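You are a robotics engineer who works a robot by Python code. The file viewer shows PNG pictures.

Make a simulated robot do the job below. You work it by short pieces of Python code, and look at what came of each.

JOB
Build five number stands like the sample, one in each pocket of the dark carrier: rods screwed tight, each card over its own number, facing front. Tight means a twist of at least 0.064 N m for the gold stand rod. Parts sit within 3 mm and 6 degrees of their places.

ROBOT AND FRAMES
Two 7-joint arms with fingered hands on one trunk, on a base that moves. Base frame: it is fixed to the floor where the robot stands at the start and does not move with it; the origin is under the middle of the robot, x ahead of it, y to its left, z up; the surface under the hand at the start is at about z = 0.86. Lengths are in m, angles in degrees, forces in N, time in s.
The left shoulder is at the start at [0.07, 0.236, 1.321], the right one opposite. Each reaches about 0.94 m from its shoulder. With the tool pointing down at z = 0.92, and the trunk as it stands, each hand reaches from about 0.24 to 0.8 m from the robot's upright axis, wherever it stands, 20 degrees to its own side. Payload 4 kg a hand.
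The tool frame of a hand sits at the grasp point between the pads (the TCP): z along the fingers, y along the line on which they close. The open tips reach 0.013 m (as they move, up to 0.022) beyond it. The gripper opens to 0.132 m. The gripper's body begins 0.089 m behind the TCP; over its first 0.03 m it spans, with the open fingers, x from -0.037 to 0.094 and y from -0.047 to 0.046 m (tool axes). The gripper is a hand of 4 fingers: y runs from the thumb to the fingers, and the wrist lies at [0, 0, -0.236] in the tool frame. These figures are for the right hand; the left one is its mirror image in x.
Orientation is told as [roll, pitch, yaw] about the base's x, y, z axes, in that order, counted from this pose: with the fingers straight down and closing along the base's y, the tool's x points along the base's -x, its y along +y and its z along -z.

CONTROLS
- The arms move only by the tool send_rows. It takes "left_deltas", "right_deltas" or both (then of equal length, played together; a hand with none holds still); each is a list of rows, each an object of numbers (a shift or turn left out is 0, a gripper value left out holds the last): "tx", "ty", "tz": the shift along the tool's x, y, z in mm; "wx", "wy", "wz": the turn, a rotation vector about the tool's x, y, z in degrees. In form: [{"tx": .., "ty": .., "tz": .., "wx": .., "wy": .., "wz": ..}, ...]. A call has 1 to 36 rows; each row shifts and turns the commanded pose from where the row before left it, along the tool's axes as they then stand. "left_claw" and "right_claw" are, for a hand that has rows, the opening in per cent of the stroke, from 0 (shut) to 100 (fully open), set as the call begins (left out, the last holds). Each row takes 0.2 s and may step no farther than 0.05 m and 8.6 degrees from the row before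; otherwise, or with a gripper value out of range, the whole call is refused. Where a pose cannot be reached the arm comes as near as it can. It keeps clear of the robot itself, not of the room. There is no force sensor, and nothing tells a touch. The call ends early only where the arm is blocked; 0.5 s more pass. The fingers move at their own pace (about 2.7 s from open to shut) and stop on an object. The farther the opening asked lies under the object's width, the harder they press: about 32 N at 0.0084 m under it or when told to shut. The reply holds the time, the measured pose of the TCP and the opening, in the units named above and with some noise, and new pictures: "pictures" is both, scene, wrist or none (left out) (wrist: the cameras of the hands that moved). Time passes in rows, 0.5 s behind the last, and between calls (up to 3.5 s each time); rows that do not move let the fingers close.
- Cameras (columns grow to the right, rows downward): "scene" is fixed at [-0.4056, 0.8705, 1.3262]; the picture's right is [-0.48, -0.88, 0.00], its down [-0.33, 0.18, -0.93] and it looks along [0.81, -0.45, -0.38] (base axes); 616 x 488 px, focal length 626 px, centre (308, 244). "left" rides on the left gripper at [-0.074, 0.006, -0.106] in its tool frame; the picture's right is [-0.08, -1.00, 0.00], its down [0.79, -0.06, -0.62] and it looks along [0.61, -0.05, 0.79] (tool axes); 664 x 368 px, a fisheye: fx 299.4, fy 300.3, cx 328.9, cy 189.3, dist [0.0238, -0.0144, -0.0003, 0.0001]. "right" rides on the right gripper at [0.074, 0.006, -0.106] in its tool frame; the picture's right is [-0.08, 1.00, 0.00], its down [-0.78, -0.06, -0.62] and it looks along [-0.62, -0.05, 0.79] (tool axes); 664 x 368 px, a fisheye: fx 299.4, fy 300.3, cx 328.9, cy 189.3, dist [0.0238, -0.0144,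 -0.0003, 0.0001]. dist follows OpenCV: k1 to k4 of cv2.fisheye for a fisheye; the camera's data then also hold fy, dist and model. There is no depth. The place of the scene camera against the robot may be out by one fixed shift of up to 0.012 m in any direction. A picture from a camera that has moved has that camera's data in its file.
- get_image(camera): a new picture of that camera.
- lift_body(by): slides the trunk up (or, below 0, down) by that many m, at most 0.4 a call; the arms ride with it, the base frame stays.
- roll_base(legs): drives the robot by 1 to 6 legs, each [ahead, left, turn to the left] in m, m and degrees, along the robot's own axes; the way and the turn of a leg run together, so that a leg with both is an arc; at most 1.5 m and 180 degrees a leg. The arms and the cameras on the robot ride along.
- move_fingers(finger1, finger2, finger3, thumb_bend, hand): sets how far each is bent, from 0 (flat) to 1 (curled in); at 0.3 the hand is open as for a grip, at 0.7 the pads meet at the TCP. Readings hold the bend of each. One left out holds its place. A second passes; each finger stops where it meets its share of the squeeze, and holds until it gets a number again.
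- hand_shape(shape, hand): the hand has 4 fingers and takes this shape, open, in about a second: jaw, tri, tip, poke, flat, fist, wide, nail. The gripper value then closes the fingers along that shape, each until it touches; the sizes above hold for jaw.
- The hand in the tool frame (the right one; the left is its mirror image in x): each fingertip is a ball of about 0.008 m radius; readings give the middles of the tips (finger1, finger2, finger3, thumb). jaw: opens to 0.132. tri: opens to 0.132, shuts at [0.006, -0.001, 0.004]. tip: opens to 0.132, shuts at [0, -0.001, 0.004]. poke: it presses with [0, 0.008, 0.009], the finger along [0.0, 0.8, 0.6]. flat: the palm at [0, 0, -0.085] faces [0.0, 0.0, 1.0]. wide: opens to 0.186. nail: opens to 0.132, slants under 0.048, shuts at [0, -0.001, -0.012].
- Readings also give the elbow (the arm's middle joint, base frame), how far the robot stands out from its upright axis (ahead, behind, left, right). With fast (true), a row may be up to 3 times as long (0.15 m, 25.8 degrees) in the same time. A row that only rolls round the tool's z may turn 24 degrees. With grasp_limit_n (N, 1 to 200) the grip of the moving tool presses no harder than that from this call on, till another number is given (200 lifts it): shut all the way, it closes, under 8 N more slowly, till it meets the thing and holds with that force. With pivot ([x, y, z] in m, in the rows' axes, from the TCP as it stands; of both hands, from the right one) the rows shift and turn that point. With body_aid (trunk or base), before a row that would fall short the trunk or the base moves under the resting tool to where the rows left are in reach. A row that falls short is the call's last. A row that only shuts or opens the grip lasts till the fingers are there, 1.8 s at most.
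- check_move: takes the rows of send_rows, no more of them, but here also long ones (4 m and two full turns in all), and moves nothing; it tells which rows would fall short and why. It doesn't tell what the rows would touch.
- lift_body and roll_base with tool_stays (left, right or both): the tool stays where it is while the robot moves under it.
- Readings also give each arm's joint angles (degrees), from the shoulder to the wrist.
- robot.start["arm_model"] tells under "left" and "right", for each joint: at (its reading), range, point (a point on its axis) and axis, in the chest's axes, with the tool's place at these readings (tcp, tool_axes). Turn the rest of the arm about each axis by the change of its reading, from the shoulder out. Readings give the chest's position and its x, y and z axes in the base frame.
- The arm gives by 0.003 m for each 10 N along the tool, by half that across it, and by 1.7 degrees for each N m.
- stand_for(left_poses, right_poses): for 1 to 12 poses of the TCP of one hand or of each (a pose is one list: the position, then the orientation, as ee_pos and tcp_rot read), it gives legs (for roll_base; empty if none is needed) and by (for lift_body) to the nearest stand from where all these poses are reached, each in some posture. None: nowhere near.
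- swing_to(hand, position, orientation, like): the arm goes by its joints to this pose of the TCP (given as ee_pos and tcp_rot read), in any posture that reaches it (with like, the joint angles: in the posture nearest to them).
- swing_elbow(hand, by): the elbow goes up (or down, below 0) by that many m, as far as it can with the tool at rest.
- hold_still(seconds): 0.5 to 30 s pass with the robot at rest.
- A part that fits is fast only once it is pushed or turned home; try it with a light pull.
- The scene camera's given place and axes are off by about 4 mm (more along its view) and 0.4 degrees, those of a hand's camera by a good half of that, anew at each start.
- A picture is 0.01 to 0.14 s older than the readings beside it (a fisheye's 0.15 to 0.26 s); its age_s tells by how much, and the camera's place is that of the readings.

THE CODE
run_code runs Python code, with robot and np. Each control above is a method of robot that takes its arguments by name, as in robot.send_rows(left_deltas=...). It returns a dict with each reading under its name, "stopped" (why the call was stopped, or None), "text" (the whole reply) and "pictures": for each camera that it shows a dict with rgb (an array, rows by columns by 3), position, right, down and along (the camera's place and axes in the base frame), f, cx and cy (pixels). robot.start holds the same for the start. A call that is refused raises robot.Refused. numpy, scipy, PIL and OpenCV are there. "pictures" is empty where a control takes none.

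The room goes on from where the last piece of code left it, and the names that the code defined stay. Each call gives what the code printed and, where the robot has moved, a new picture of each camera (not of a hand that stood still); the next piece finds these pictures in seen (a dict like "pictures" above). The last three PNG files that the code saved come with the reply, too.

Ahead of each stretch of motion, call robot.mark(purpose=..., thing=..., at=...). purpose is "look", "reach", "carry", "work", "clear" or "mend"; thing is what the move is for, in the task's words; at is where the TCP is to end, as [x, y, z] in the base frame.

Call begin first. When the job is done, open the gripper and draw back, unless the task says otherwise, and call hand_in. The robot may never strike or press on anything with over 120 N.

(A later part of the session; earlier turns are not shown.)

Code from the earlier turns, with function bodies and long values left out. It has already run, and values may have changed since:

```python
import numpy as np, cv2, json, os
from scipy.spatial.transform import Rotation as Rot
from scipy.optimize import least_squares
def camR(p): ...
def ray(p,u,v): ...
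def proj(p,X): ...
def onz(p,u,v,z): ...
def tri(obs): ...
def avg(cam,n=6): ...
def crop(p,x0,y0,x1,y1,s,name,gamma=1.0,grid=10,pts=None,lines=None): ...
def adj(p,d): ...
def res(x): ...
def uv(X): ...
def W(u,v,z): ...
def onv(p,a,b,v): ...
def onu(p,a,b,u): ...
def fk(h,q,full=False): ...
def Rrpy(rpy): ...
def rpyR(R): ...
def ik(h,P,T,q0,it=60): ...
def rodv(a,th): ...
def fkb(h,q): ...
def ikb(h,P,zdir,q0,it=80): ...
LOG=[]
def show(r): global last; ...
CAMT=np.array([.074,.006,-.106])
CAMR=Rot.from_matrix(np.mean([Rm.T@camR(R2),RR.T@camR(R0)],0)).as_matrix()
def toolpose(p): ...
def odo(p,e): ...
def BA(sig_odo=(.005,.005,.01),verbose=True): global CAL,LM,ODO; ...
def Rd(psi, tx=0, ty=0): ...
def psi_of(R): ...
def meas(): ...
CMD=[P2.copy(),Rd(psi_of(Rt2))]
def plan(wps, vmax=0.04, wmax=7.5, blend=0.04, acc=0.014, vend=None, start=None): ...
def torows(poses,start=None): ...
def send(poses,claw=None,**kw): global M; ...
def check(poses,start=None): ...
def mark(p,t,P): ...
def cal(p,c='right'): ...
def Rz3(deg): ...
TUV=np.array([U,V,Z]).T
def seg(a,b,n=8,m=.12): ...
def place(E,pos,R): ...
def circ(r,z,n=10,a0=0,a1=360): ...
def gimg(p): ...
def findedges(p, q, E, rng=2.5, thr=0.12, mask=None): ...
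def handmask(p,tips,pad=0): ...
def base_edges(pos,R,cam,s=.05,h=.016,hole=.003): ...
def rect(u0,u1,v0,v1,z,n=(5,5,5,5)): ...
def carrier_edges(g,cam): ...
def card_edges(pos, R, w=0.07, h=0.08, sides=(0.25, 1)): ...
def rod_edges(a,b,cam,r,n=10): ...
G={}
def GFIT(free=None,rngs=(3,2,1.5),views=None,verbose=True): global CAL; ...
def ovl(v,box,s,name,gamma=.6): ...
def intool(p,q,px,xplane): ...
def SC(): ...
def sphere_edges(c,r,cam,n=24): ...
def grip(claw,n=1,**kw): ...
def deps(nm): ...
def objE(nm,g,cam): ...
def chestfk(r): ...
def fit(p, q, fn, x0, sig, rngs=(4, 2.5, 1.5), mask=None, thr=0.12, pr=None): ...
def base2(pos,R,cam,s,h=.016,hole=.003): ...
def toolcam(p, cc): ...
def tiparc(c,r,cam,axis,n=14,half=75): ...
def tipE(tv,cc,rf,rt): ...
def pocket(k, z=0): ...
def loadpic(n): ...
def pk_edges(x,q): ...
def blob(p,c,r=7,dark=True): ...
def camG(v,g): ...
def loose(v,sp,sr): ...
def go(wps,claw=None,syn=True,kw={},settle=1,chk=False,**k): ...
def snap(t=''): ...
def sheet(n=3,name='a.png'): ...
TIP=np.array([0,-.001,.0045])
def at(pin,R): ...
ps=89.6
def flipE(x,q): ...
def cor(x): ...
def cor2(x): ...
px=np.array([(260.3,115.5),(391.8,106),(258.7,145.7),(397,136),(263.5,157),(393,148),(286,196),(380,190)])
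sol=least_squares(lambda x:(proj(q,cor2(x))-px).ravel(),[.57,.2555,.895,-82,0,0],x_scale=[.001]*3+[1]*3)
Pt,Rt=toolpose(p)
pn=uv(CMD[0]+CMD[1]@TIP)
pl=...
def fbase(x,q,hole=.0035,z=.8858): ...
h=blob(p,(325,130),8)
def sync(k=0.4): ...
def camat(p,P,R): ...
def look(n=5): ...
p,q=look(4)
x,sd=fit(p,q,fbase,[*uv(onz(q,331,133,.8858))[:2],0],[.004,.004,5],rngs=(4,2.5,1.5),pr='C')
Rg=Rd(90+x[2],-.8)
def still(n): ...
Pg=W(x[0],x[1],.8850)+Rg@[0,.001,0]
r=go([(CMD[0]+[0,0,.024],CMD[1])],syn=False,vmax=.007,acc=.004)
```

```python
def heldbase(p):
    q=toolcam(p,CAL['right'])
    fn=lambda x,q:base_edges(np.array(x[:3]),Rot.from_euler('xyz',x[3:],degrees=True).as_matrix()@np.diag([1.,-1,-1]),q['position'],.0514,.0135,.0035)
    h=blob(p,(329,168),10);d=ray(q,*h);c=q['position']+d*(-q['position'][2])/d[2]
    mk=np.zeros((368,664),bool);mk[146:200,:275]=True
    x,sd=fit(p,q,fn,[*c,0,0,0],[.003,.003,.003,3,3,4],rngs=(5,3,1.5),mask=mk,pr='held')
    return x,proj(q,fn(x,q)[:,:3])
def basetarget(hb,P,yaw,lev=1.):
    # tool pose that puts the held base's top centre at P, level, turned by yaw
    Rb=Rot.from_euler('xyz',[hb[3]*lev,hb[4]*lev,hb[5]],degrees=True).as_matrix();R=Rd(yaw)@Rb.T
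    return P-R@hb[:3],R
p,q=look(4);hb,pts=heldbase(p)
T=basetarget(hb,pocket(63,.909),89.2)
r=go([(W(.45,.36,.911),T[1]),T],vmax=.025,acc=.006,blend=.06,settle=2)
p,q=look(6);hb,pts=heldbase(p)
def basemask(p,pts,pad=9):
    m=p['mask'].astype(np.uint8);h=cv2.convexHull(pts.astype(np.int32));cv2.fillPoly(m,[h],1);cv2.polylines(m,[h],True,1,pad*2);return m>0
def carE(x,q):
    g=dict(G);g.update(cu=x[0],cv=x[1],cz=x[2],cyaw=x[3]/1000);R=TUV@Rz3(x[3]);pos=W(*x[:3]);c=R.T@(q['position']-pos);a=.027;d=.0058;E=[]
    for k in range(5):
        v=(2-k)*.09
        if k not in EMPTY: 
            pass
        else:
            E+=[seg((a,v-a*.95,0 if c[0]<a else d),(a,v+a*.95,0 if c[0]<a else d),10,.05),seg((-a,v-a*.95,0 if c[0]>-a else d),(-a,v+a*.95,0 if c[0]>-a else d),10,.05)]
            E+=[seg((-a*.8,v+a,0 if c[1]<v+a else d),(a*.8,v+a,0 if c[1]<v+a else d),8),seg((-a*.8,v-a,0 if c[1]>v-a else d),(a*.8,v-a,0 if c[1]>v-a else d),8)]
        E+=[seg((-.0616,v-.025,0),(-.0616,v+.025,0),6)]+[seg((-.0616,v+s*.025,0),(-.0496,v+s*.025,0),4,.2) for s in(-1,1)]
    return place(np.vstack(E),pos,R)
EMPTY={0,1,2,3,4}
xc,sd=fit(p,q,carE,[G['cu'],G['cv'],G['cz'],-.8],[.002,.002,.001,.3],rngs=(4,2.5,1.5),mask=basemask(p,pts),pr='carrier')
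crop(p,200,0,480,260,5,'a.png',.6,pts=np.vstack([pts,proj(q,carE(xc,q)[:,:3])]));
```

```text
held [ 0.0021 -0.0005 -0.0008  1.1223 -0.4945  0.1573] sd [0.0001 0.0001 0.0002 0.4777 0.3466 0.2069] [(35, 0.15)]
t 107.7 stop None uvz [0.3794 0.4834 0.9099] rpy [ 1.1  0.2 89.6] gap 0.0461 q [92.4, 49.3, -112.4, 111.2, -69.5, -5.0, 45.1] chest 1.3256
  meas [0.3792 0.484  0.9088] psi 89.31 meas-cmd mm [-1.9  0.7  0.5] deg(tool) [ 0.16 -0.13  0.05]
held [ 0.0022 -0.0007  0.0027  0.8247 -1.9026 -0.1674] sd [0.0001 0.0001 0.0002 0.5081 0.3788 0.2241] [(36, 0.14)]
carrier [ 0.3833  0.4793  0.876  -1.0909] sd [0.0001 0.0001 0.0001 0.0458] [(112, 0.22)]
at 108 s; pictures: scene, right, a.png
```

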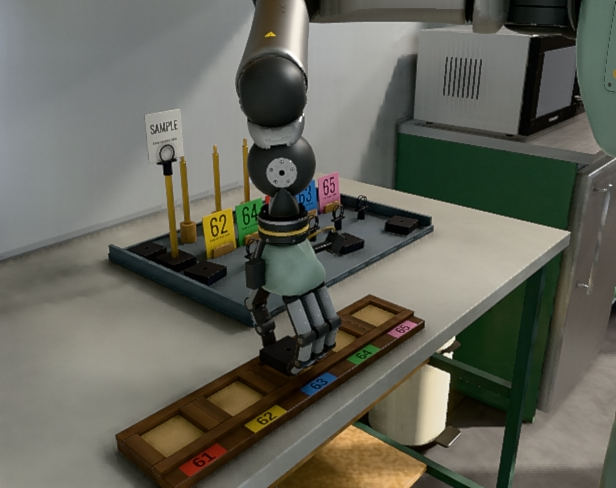

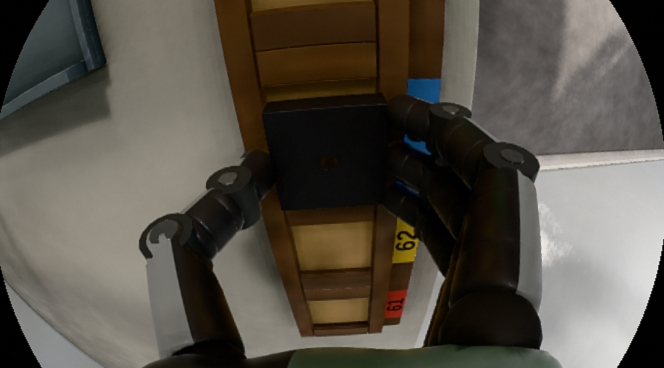

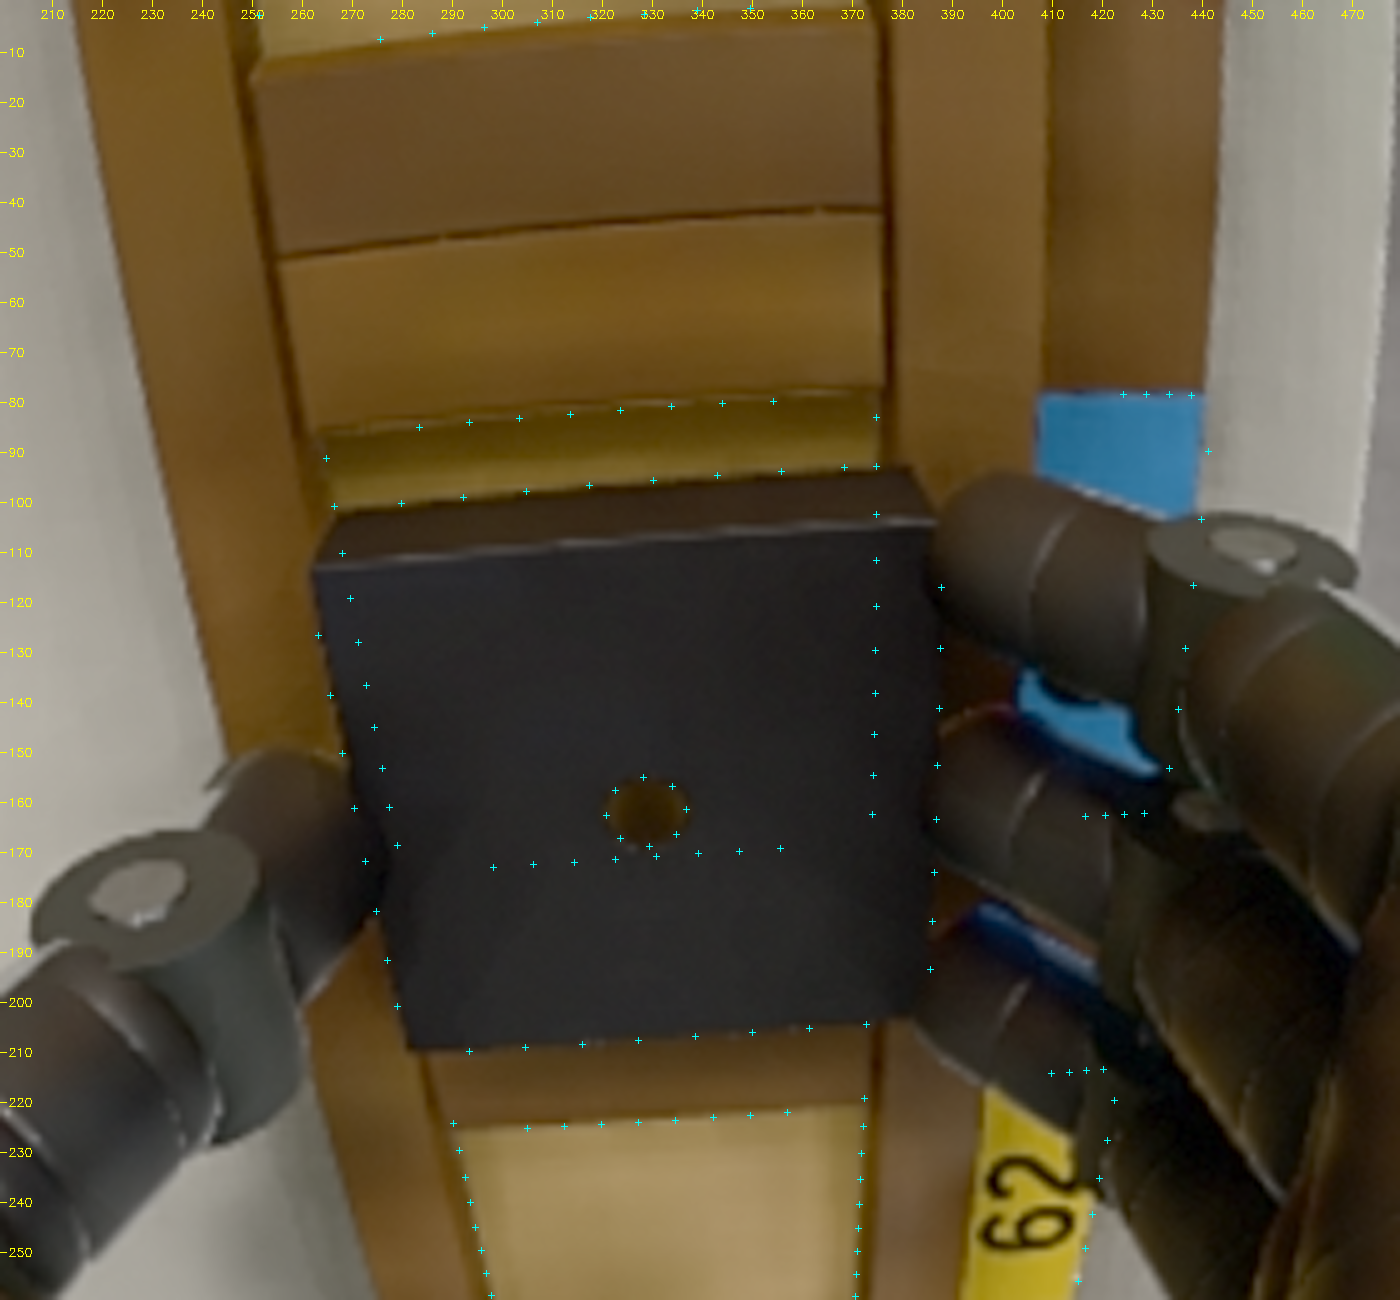

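```python
def pk_at(xc,k,z): return W(xc[0],xc[1],z)+TUV@Rz3(xc[3])@[0,(63-k)*.09,0]
hb[1]-=.0003
T1=basetarget(hb,pk_at(xc,63,.9015),90+xc[3],.5);T2=basetarget(hb,pk_at(xc,63,.8935),90+xc[3],.5)
r=go([T1,T2],vmax=.005,acc=.004,blend=.003,syn=False)
ims=[];snap('down')
mark('clear','stand base in pocket 63',T2[0]+[0,0,.04])
r=grip(46)
p,q=look(4)
x,sd=fit(p,q,lambda x,q:fbase(x,q,z=x[3]),[*uv(pk_at(xc,63,0))[:2],-1,.893],[.003,.003,4,.003],pr='placed')
snap('open');sheet(2)
crop(avg('scene',3),240,320,350,400,10,'b.png',.5);
```

```text
t 108.9 stop None uvz [0.3828 0.4816 0.8976] rpy [ 0.6  0.9 88.7] gap 0.0461 q [91.1, 48.6, -112.9, 109.8, -69.1, -5.7, 45.2] chest 1.3256
  meas [0.381  0.4822 0.898 ] psi 88.59 meas-cmd mm [-1.5  0.6  1.8] deg(tool) [-0.17  0.04  0.15]
t 110.6 stop None uvz [0.3816 0.482  0.8963] rpy [ 0.5  0.9 88.6] gap 0.0619 q [91.0, 48.6, -112.9, 109.8, -69.1, -5.7, 45.2] chest 1.3256
  meas [0.3811 0.482  0.8975] psi 88.56 meas-cmd mm [-1.4  0.5  1.3] deg(tool) [-0.11  0.06  0.18]
placed [ 0.3829  0.4797 -1.2145  0.8944] sd [0.0001 0.0001 0.1894 0.0002] [(40, 0.17)]
at 111 s; pictures: scene, right, a.png, b.png
```

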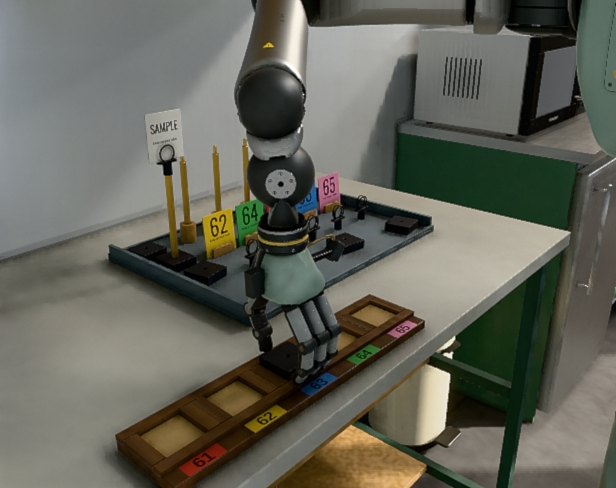

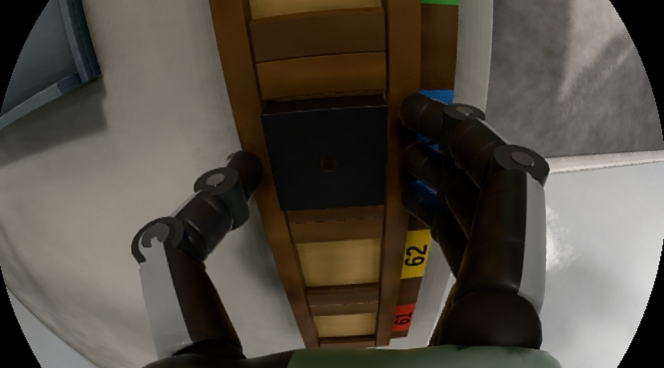

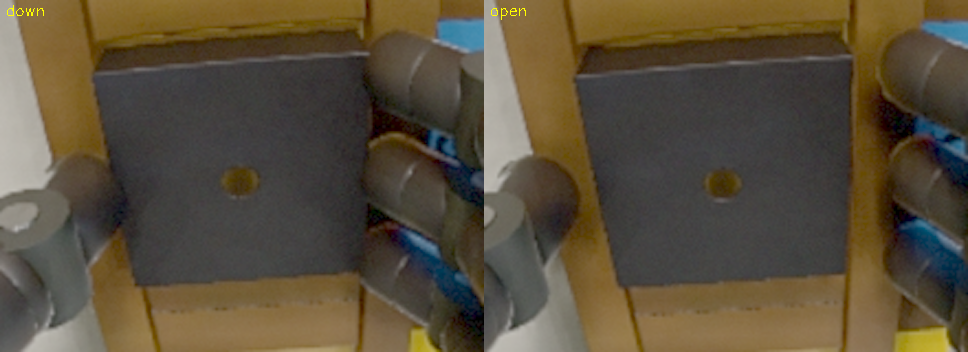

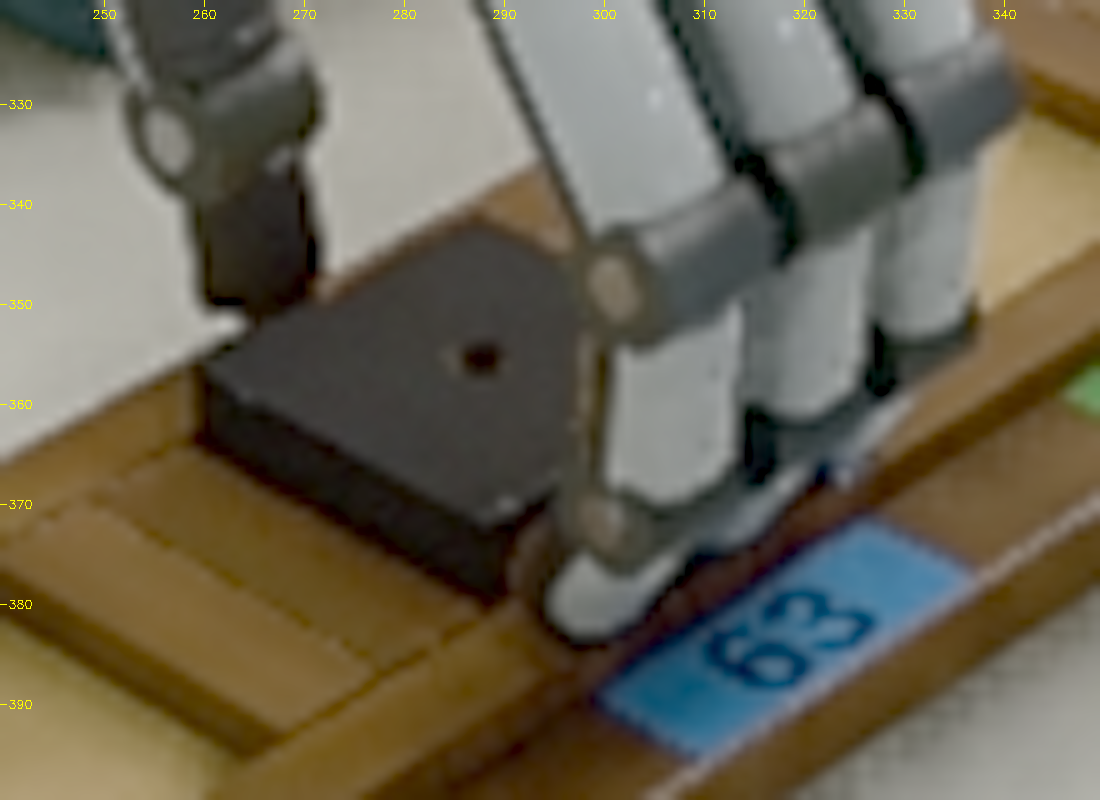

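```python
BASE={63:x.copy()};EMPTY.discard(2);CARS=[xc.copy()]
Rg=Rd(101,-.8);Pg=W(G['Du'],G['Dv'],.8835)
mark('reach','stand base in front of the sample',Pg)
r=go([(CMD[0]+[0,0,.045],Rd(90)),(W(.64,.37,.945),Rg),(Pg+Rg@[0,.012,-.035],Rg)],claw=44,blend=.03,settle=2)
p,q=look(6)
x,sd=fit(p,q,fbase,[G['Du'],G['Dv'],11],[.003,.003,3],pr='D');xD=x
def fsam(x,q): return np.vstack([fbase(x,q,0)[[0,1,2,3,4,5,6,7,24,25,26,27,28,29,30,31]+list(range(16,24))],rod_edges(W(x[0],x[1],.89),W(x[0],x[1],.97),q['position'],x[3])])
xS,sd=fit(p,q,fsam,[.760,.3714,3,.0053],[.003,.003,4,.001],pr='sample')
crop(p,0,40,440,300,3.4,'a.png',.5,20,pts=np.vstack([proj(q,fbase(xD,q)[:,:3]),proj(q,fsam(xS,q)[:,:3])]));print(r['right_fingertips'])
```

```text
t 113.8 stop None uvz [0.6735 0.3656 0.9185] rpy [  0.8  -0.3 101.2] gap 0.0574 q [100.0, 79.7, -118.9, 88.4, -70.9, 3.3, -18.4] chest 1.3239
  meas [0.6739 0.3662 0.9183] psi 100.97 meas-cmd mm [ 3.7  0.1 -0.4] deg(tool) [-0.17 -0.26  0.03]
D [ 0.6816  0.3674 11.379 ] sd [0.0001 0.0001 0.3034] [(40, 0.33)]
sample [0.7594 0.3706 0.5    0.0059] sd [0.0001 0.0001 0.3228 0.    ] [(44, 0.18)]
[[0.0234, 0.0373, 0.0043], [-0.0003, 0.0358, 0.0052], [-0.0227, 0.0369, 0.0052], [-0.0003, -0.0385, 0.0028]]
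at 114 s; pictures: scene, right, a.png
```

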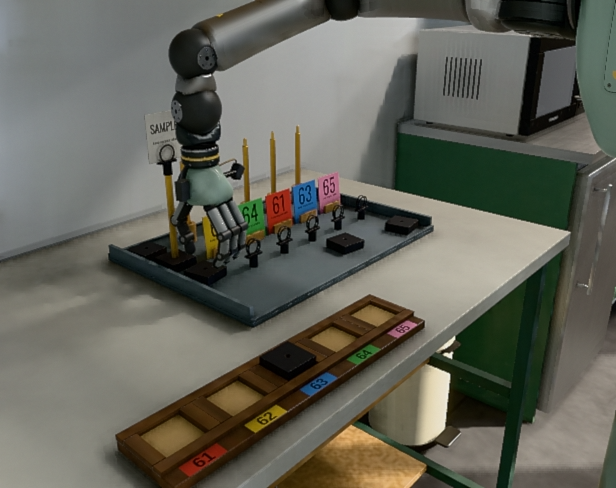

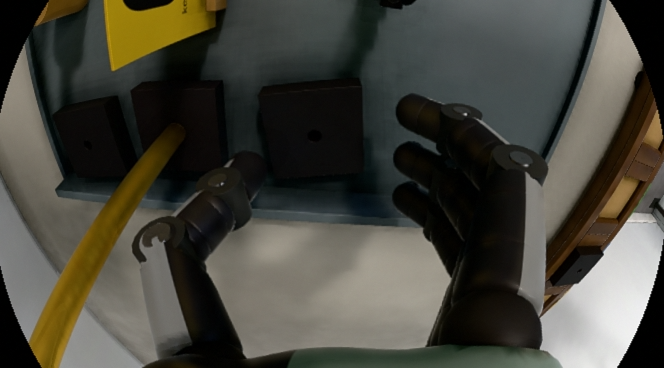

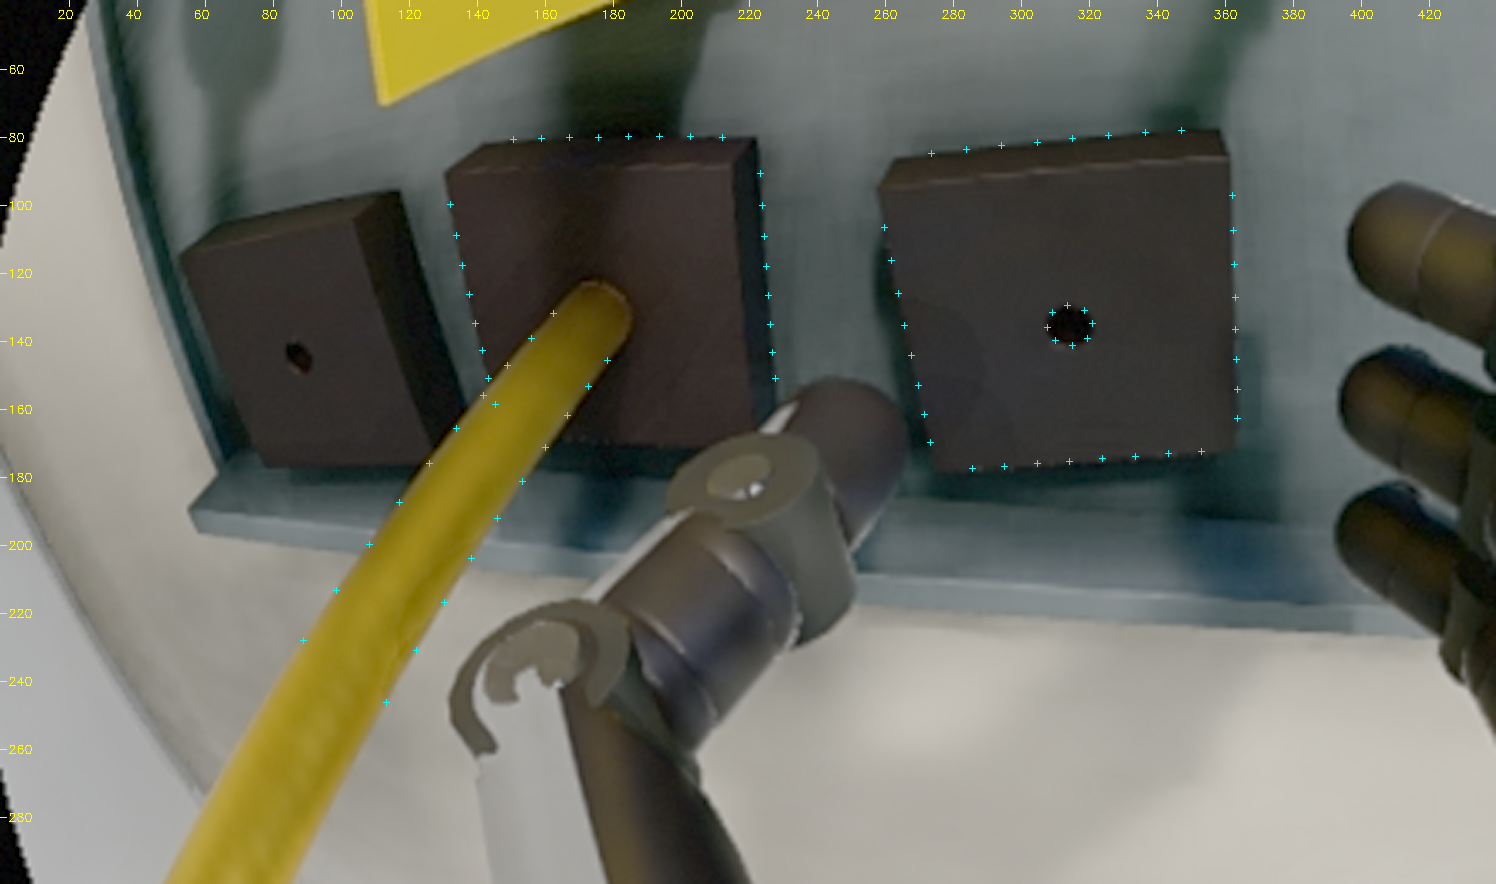

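```python
Rg=Rd(90+xD[2],-.8);Pg=W(xD[0],xD[1],.8837)+Rg@[0,.0025,0]
r=go([(Pg+[0,0,.016],Rg),(Pg,Rg)],vmax=.012,acc=.008,blend=.008)
r=grip(28,grasp_limit_n=14);print(r['right_fingertips'])
p,q=look(3);hb,pts=heldbase(p);ims=[];snap('closed')
mark('carry','stand base to pocket 62',pocket(62,.895))
P0_=uv(CMD[0])
r=go([(W(P0_[0]-.004,P0_[1],.907),Rg),(W(.47,.37,.909),Rd(92,-.8))],vmax=.012,acc=.003,blend=.012);print(r['right_fingertips'])
p,q=look(3);hb,pts=heldbase(p);snap('front');sheet(2)
```

```text
t 115.4 stop None uvz [0.6759 0.367  0.8831] rpy [  0.7   0.4 101.5] gap 0.0581 q [94.8, 76.9, -120.1, 85.1, -65.2, 3.8, -18.9] chest 1.3239
  meas [0.6763 0.3674 0.8815] psi 101.36 meas-cmd mm [-2.8  0.5 -2.2] deg(tool) [-0.03  0.3   0.02]
t 116.7 stop None uvz [0.6771 0.3659 0.8829] rpy [  0.9   0.4 101.3] gap 0.0478 q [94.7, 76.9, -120.1, 85.0, -65.1, 3.9, -18.8] chest 1.3239
  meas [0.6778 0.368  0.8827] psi 101.26 meas-cmd mm [-1.4  1.1 -1.1] deg(tool) [0.03 0.44 0.12]
[[0.0229, 0.029, 0.0049], [0.0, 0.0281, 0.0046], [-0.0225, 0.0292, 0.0049], [0.0, -0.035, 0.0029]]
held [ 0.0012 -0.0027 -0.0042  1.5094 -1.0374  0.4273] sd [0.0002 0.0001 0.0003 0.6107 0.4536 0.2946] [(33, 0.25)]
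t 121.8 stop None uvz [0.4695 0.3693 0.9105] rpy [ 0.9  0.2 92. ] gap 0.0477 q [96.0, 74.1, -117.5, 122.3, -70.4, -9.1, 28.1] chest 1.3243
  meas [0.4685 0.3699 0.9102] psi 91.88 meas-cmd mm [-1.5 -0.1  1.2] deg(tool) [-0.06  0.42  0.12]
[[0.0229, 0.029, 0.0049], [0.0, 0.0281, 0.0046], [-0.0225, 0.0292, 0.0049], [0.0, -0.035, 0.0029]]
held [ 0.0009 -0.003  -0.0034  0.3139 -1.036  -0.0926] sd [0.0001 0.0001 0.0002 0.4299 0.3204 0.1919] [(35, 0.16)]
at 122 s; pictures: scene, right, a.png
```

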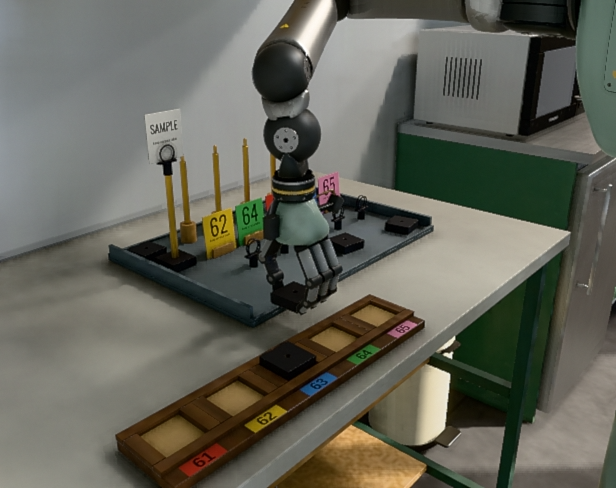

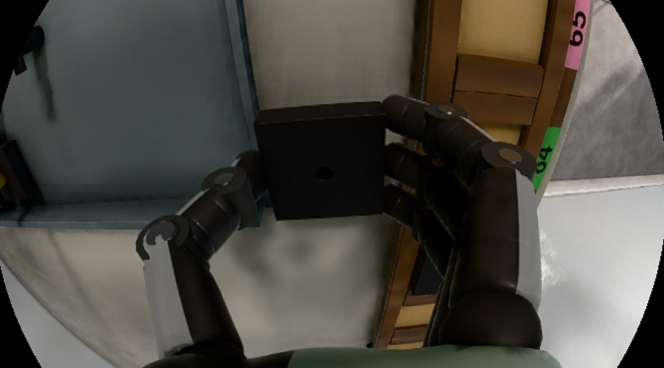

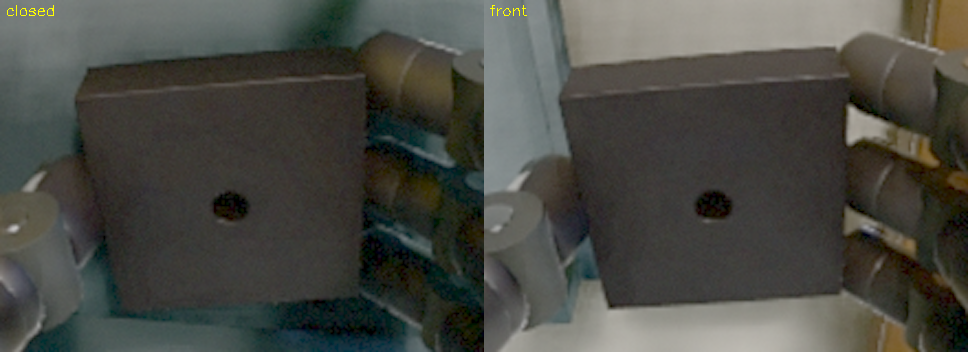

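```python
def sync(k=.3):
    Pm,Rm_=meas();Pr=np.array(last['right_ee_pos']);Rr=Rrpy(last['right_tcp_rot'])
    global EST
    Pm=(Pm+Pr)/2;Rm_=Rot.from_matrix([Rm_,Rr]).mean().as_matrix();EST=(Pm,Rm_)
    w=Rot.from_matrix(CMD[1].T@Rm_).as_rotvec();d=Pm-CMD[0]
    if np.linalg.norm(d)>.006 or np.linalg.norm(w)>np.radians(2): k=1
    if LOG[-1].get('synced') and k<1: return
    LOG[-1]['synced']=True
    CMD[0]=CMD[0]+k*d;CMD[1]=CMD[1]@Rot.from_rotvec(k*w).as_matrix()
def look(n=5):
    p=avg('right',n);handmask(p,last['right_fingertips']);sync();return p,camat(p,*EST)
CAR=np.array([.3828,.4803,.8762,-.95])
def hoverfit(k):
    p,q=look(6);hb,pts=heldbase(p)
    xc,sd=fit(p,q,carE,CAR,[.002,.002,.001,.3],rngs=(5,2.5,1.5),mask=basemask(p,pts),pr='carrier')
    print('base top now',uv(EST[0]+EST[1]@hb[:3]),'pocket',uv(pk_at(xc,k,.8935)))
    crop(p,200,0,480,260,4,'a.png',.6,pts=np.vstack([pts,proj(q,carE(xc,q)[:,:3])]));return hb,xc
T=basetarget(hb,pk_at(CAR,62,.907),90+CAR[3],.5)
r=go([(W(.455,.43,.916),T[1]),(W(.41,.555,.915),T[1]),T],vmax=.014,acc=.003,blend=.05,settle=2)
hb,xc=hoverfit(62)
```

```text
t 126.7 stop None uvz [0.3792 0.5701 0.9045] rpy [ 0.1  0.4 88.9] gap 0.0475 q [91.8, 37.0, -112.3, 91.6, -68.9, 1.1, 39.7] chest 1.3263
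  meas [0.3789 0.5714 0.9051] psi 88.77 meas-cmd mm [-2.4  0.2  1.5] deg(tool) [0.07 0.08 0.19]
held [ 0.001  -0.0026 -0.0035  1.1686 -1.1634  0.1037] sd [0.0001 0.0001 0.0002 0.5064 0.3705 0.2634] [(35, 0.2)]
carrier [ 0.38    0.4783  0.8766 -1.3517] sd [0.0004 0.0001 0.0001 0.135 ] [(54, 0.16)]
base top now [0.3817 0.5698 0.9083] pocket [0.3822 0.5683 0.8935]
at 127 s; pictures: scene, right, a.png
```

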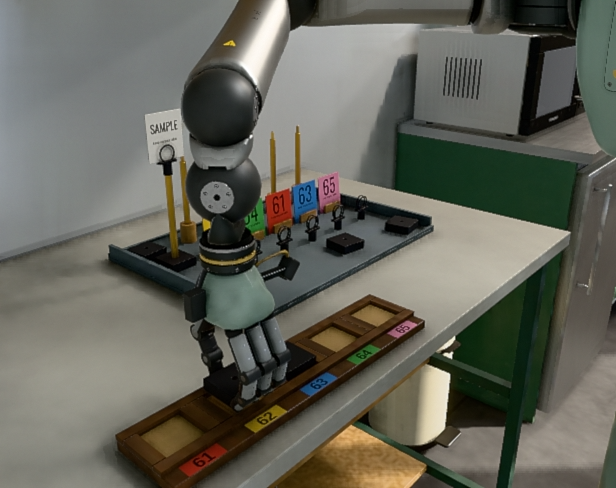

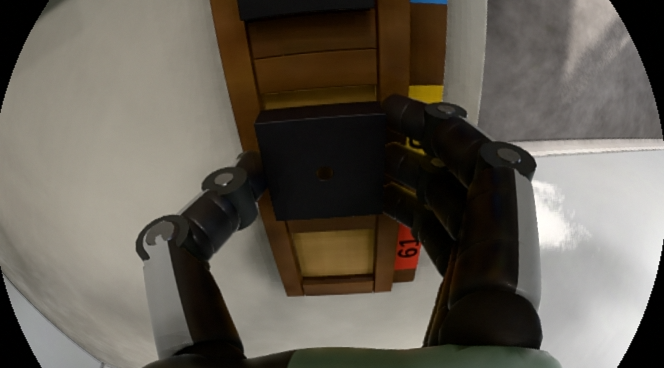

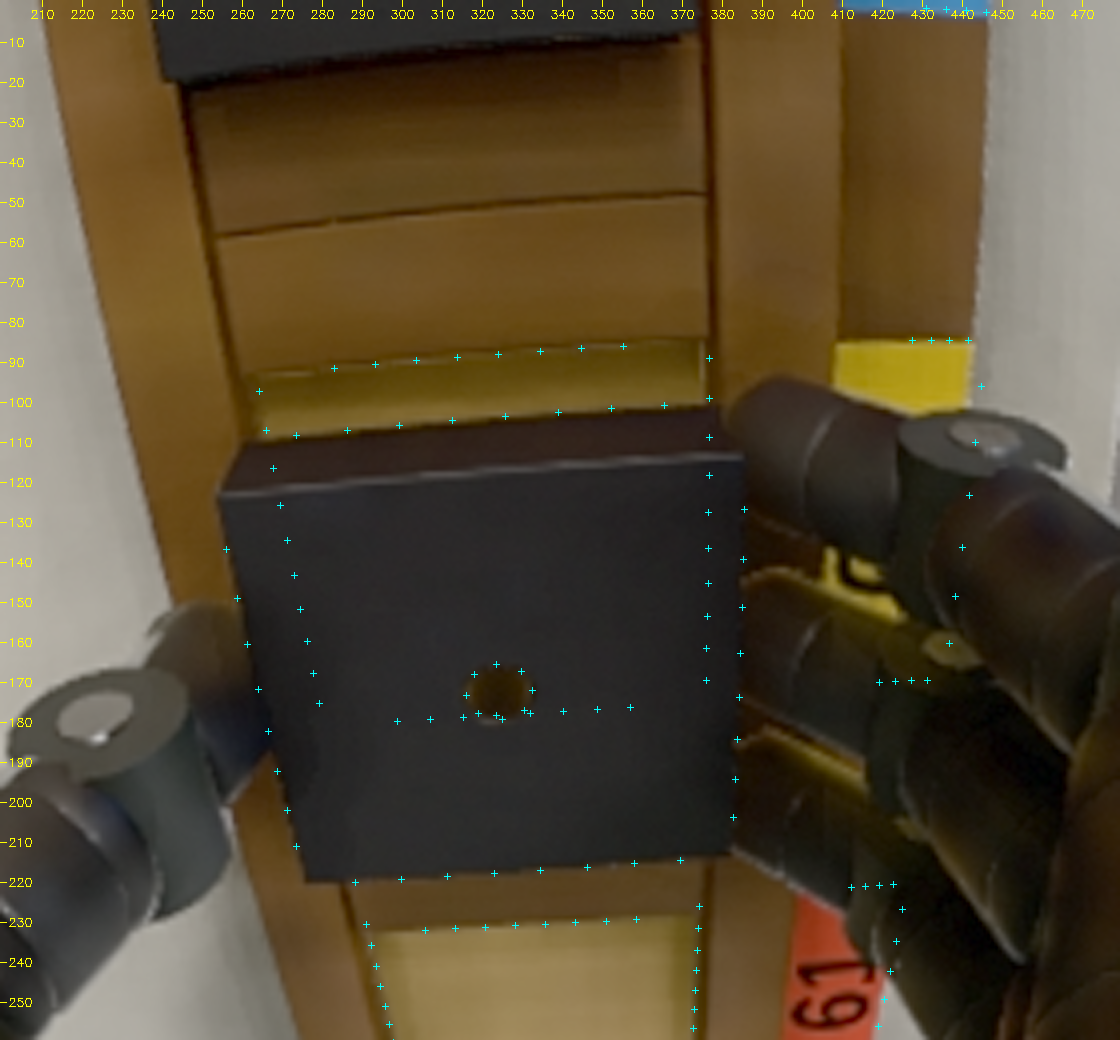

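```python
def rel(T):
    # command that brings the estimated actual pose to T
    return (CMD[0]+T[0]-EST[0],T[1]@EST[1].T@CMD[1])
def seat(k,hb,xc,du=0,dv=0):
    P=pk_at(xc,k,0)+W(du,dv,0);zt=max(.8935,xc[2]+.0058+.0135-hb[2])
    T1=basetarget(hb,P+[0,0,zt+.005],90+xc[3] if abs(psi_of(EST[1])-90)<45 else round(psi_of(EST[1])/90)*90+xc[3],.5)
    r=go([rel(T1),rel((T1[0]-[0,0,.005],T1[1]))],vmax=.005,acc=.004,blend=.003,syn=False)
    mark('clear',f'stand base in pocket {k}',CMD[0]+[0,0,.04])
    r=grip(46)
    p,q=look(4)
    x,sd=fit(p,q,lambda x,q:fbase(x,q,z=x[3]),[*uv(P)[:2],-1,.894],[.003,.003,4,.003],pr='placed')
    BASE[k]=x;EMPTY.discard(k-61);crop(p,200,20,480,260,4,'a.png',.5,pts=proj(q,fbase(x,q,z=x[3])[:,:3]));return x
seat(62,hb,xc,du=.0008)
crop(avg('scene',3),180,320,350,440,7,'b.png',.5);
```

```text
t 128.1 stop None uvz [0.382  0.5687 0.8969] rpy [ 0.6  0.6 88.9] gap 0.0476 q [90.9, 37.3, -112.4, 91.0, -68.0, 1.0, 38.7] chest 1.3242
  meas [0.3812 0.5694 0.8968] psi 88.7 meas-cmd mm [-0.7 -0.2  1.8] deg(tool) [0.03 0.03 0.14]
t 129.6 stop None uvz [0.3812 0.5679 0.8962] rpy [ 0.8  0.6 88.9] gap 0.0632 q [90.8, 37.4, -112.4, 90.9, -68.0, 1.2, 38.6] chest 1.3242
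  meas [0.3831 0.5695 0.8966] psi 88.74 meas-cmd mm [ 1.3 -0.1  1.5] deg(tool) [-0.14  0.08  0.09]
placed [ 0.3848  0.5681 -0.8397  0.8946] sd [0.0001 0.0001 0.1813 0.0002] [(38, 0.17)]
at 130 s; pictures: scene, right, a.png, b.png
```

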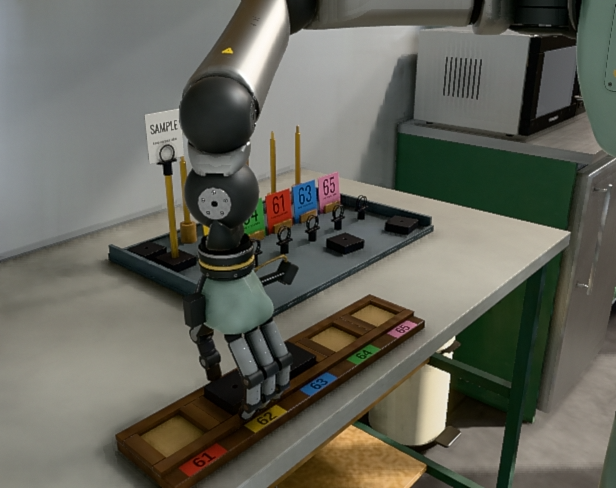

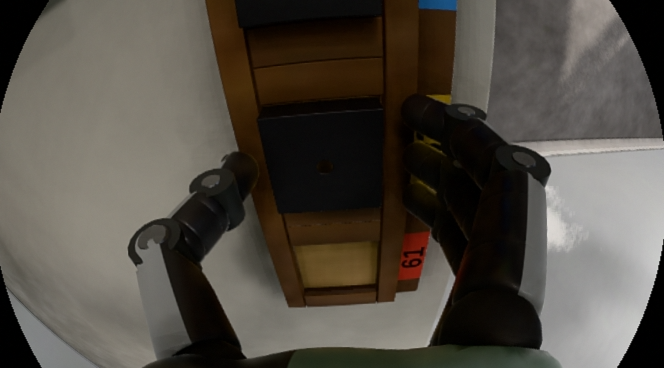

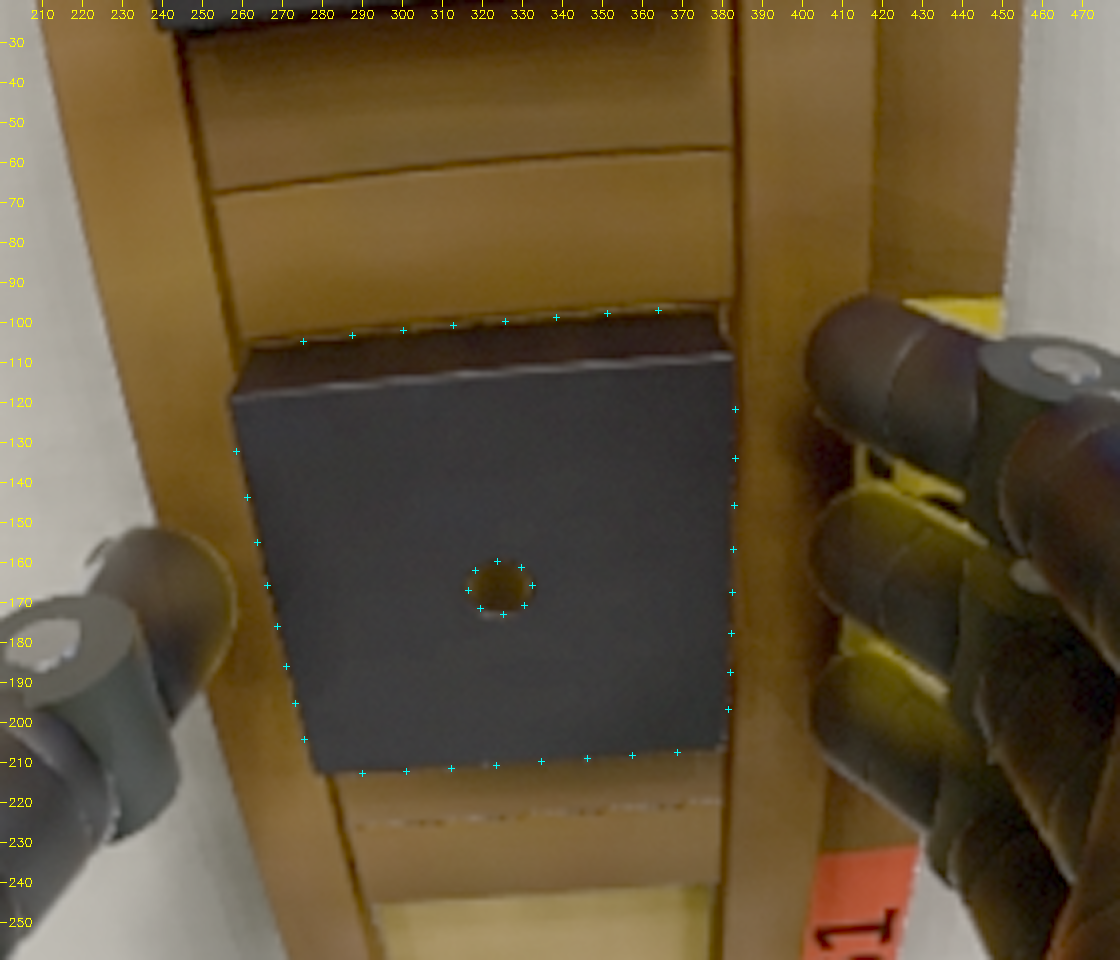

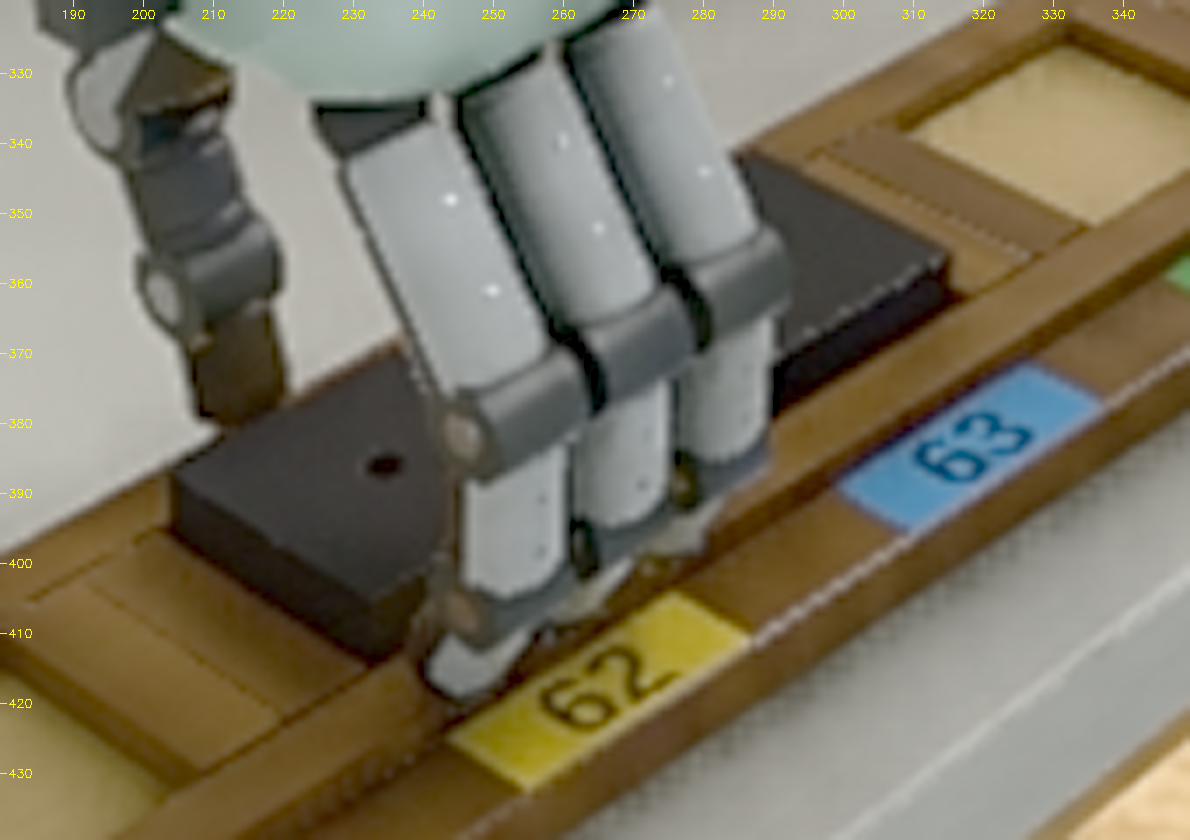

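```python
def pickbase(x0,psi,via,name,claw=46,dy=.001):
    Rg=Rd(psi+x0[2],-.8);Pg=W(x0[0],x0[1],.8837)
    mark('reach',name,Pg);sync()
    pl=plan(via+[(Pg+[0,0,.06],Rg),(Pg+[0,0,.03],Rg)],blend=.05,acc=.011);t=check(pl)['text']
    assert t.startswith('every')
    send(pl+[pl[-1]]*2,claw=claw)
    p,q=look(5);x,sd=fit(p,q,fbase,x0,[.003,.003,3],rngs=(6,3,1.5),pr='base')
    crop(p,180,20,500,240,3,'a.png',.5,20,pts=proj(q,fbase(x,q)[:,:3]))
    Rg=Rd(psi+x[2],-.8);Pg=W(x[0],x[1],.8837)+Rg@[0,dy,0]
    go([(Pg+[0,0,.012],Rg),(Pg,Rg)],vmax=.012,acc=.008,blend=.006,syn=False)
    r=grip(28,grasp_limit_n=14);print(r['right_fingertips'])
    p,q=look(3);hb,pts=heldbase(p);crop(p,200,60,480,260,3,'b.png',.5,pts=pts);return hb
hb=pickbase([G['Bu'],G['Bv'],-7.5],180,[(CMD[0]+[0,0,.05],Rd(90)),(W(.53,.33,.96),Rd(135))],'stand base at the front of the tray')
T=basetarget(hb,pk_at(CAR,64,.909),180+CAR[3],.5)
pl=plan([(CMD[0]+[0,0,.024],CMD[1]),(W(.52,.29,.911),T[1]),T],vmax=.014,acc=.003,blend=.06);check(pl)
```

```text
19 rows: every row is in reach
right fingertips at the last pose, as now bent (base frame): [[0.546, 0.266, 0.909], [0.524, 0.26, 0.909], [0.502, 0.255, 0.909], [0.507, 0.34, 0.91]]
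t 134.2 stop None uvz [0.5868 0.1069 0.9156] rpy [  0.7  -0.2 172.6] gap 0.0616 q [75.1, 122.8, -104.4, 124.1, -63.6, -7.9, -100.1] chest 1.3254
  meas [0.5852 0.1095 0.9146] psi 172.57 meas-cmd mm [-1.5  1.8  0.9] deg(tool) [ 0.1  -0.03 -0.07]
base [ 0.5852  0.1077 -7.7439] sd [0.0001 0.0001 0.2421] [(36, 0.26)]
t 135.6 stop None uvz [0.5843 0.1054 0.8839] rpy [  0.8  -0.2 172.1] gap 0.0616 q [74.7, 119.9, -110.5, 121.5, -57.5, -10.1, -100.9] chest 1.3254
  meas [0.5846 0.1063 0.8831] psi 172.0 meas-cmd mm [-0.5 -0.4 -0.6] deg(tool) [ 0.06 -0.12  0.26]
t 136.9 stop None uvz [0.5843 0.1053 0.8841] rpy [  0.8  -0.1 172.1] gap 0.0472 q [74.7, 119.9, -110.5, 121.5, -57.6, -10.2, -100.9] chest 1.3255
  meas [0.5846 0.1062 0.8833] psi 171.99 meas-cmd mm [-0.5 -0.5 -0.4] deg(tool) [ 0.05 -0.1   0.26]
[[0.0229, 0.0307, 0.0055], [0.0006, 0.0322, 0.0051], [-0.0229, 0.0316, 0.0053], [0.0001, -0.0333, 0.0032]]
held [ 0.0013 -0.0003 -0.0027  1.0059 -0.61   -0.2919] sd [0.0002 0.0001 0.0003 0.4734 0.433  0.2482] [(29, 0.22)]
33 rows: every row is in reach
right fingertips at the last pose, as now bent (base frame): [[0.257, 0.473, 0.9], [0.236, 0.465, 0.901], [0.214, 0.457, 0.9], [0.215, 0.526, 0.902]]
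at 137 s; pictures: scene, right, a.png, b.png
```

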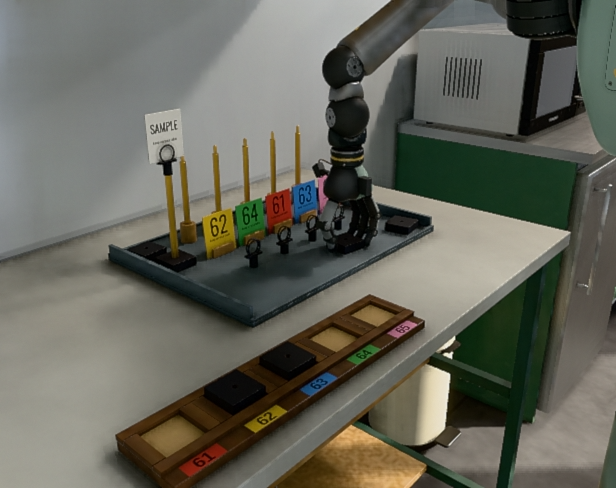

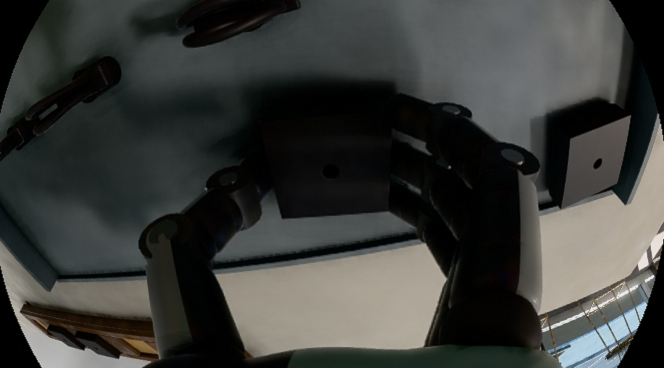

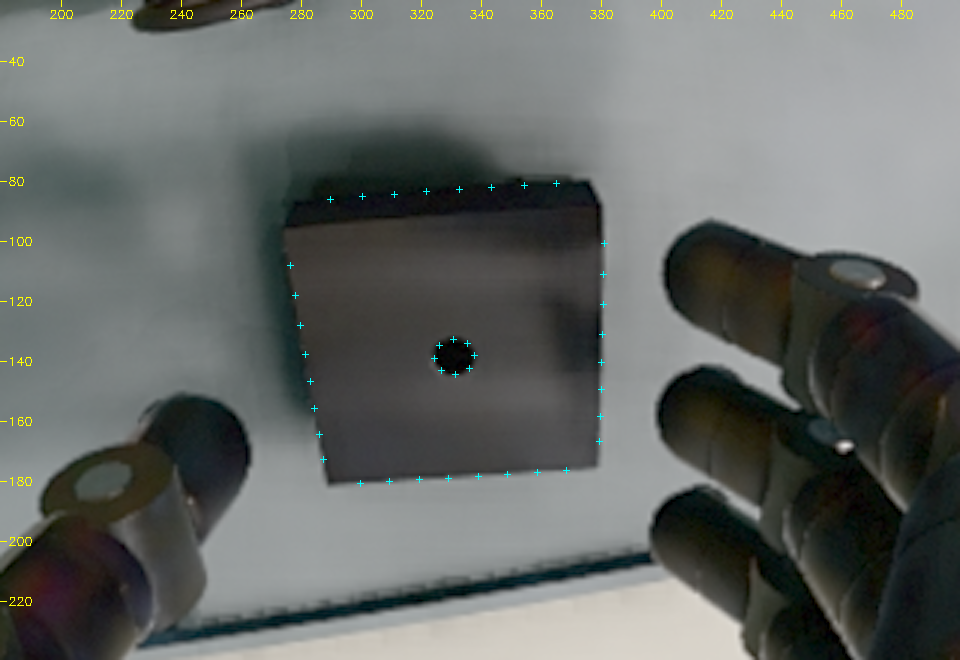

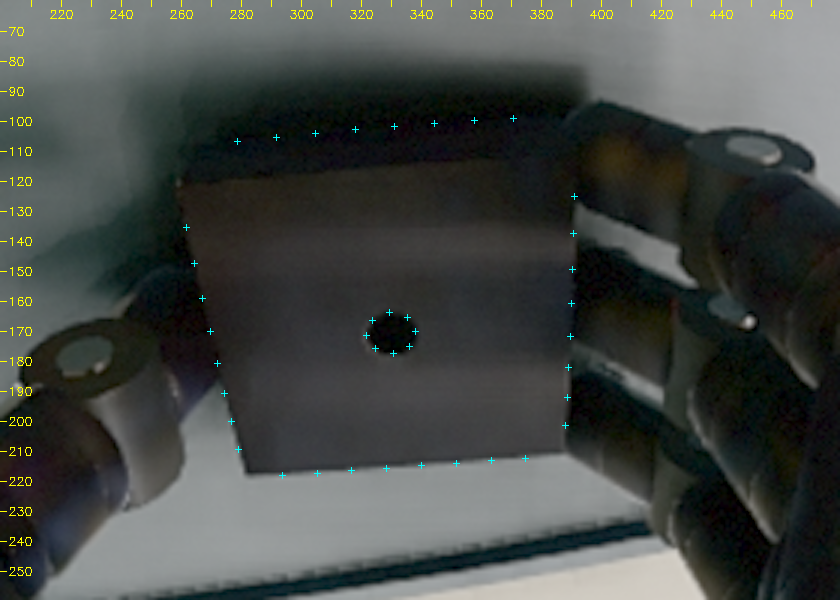

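```python
mark('carry','stand base to pocket 64',pocket(64,.895))
r=send(pl+[pl[-1]]*2)
hb,xc=hoverfit(64)
```

```text
t 144.0 stop None uvz [0.38   0.3897 0.9057] rpy [  0.8   0.3 178.8] gap 0.0369 q [88.5, 60.0, -110.5, 127.5, -73.6, -13.3, -39.1] chest 1.3217
  meas [0.3776 0.3909 0.9055] psi 178.66 meas-cmd mm [-2.4  0.8 -0.8] deg(tool) [-0.32  0.04  0.1 ]
held [-0.0083 -0.0023  0.0004  8.6193  1.9282  8.2834] sd [0.0002 0.0001 0.0004 0.8223 0.5577 0.7011] [(26, 0.27)]
carrier [ 0.3817  0.4805  0.877  -0.9176] sd [0.0001 0.0001 0.0001 0.0252] [(75, 0.2)]
base top now [0.3706 0.3927 0.9051] pocket [0.3803 0.3905 0.8935]
at 144 s; pictures: scene, right, a.png
```

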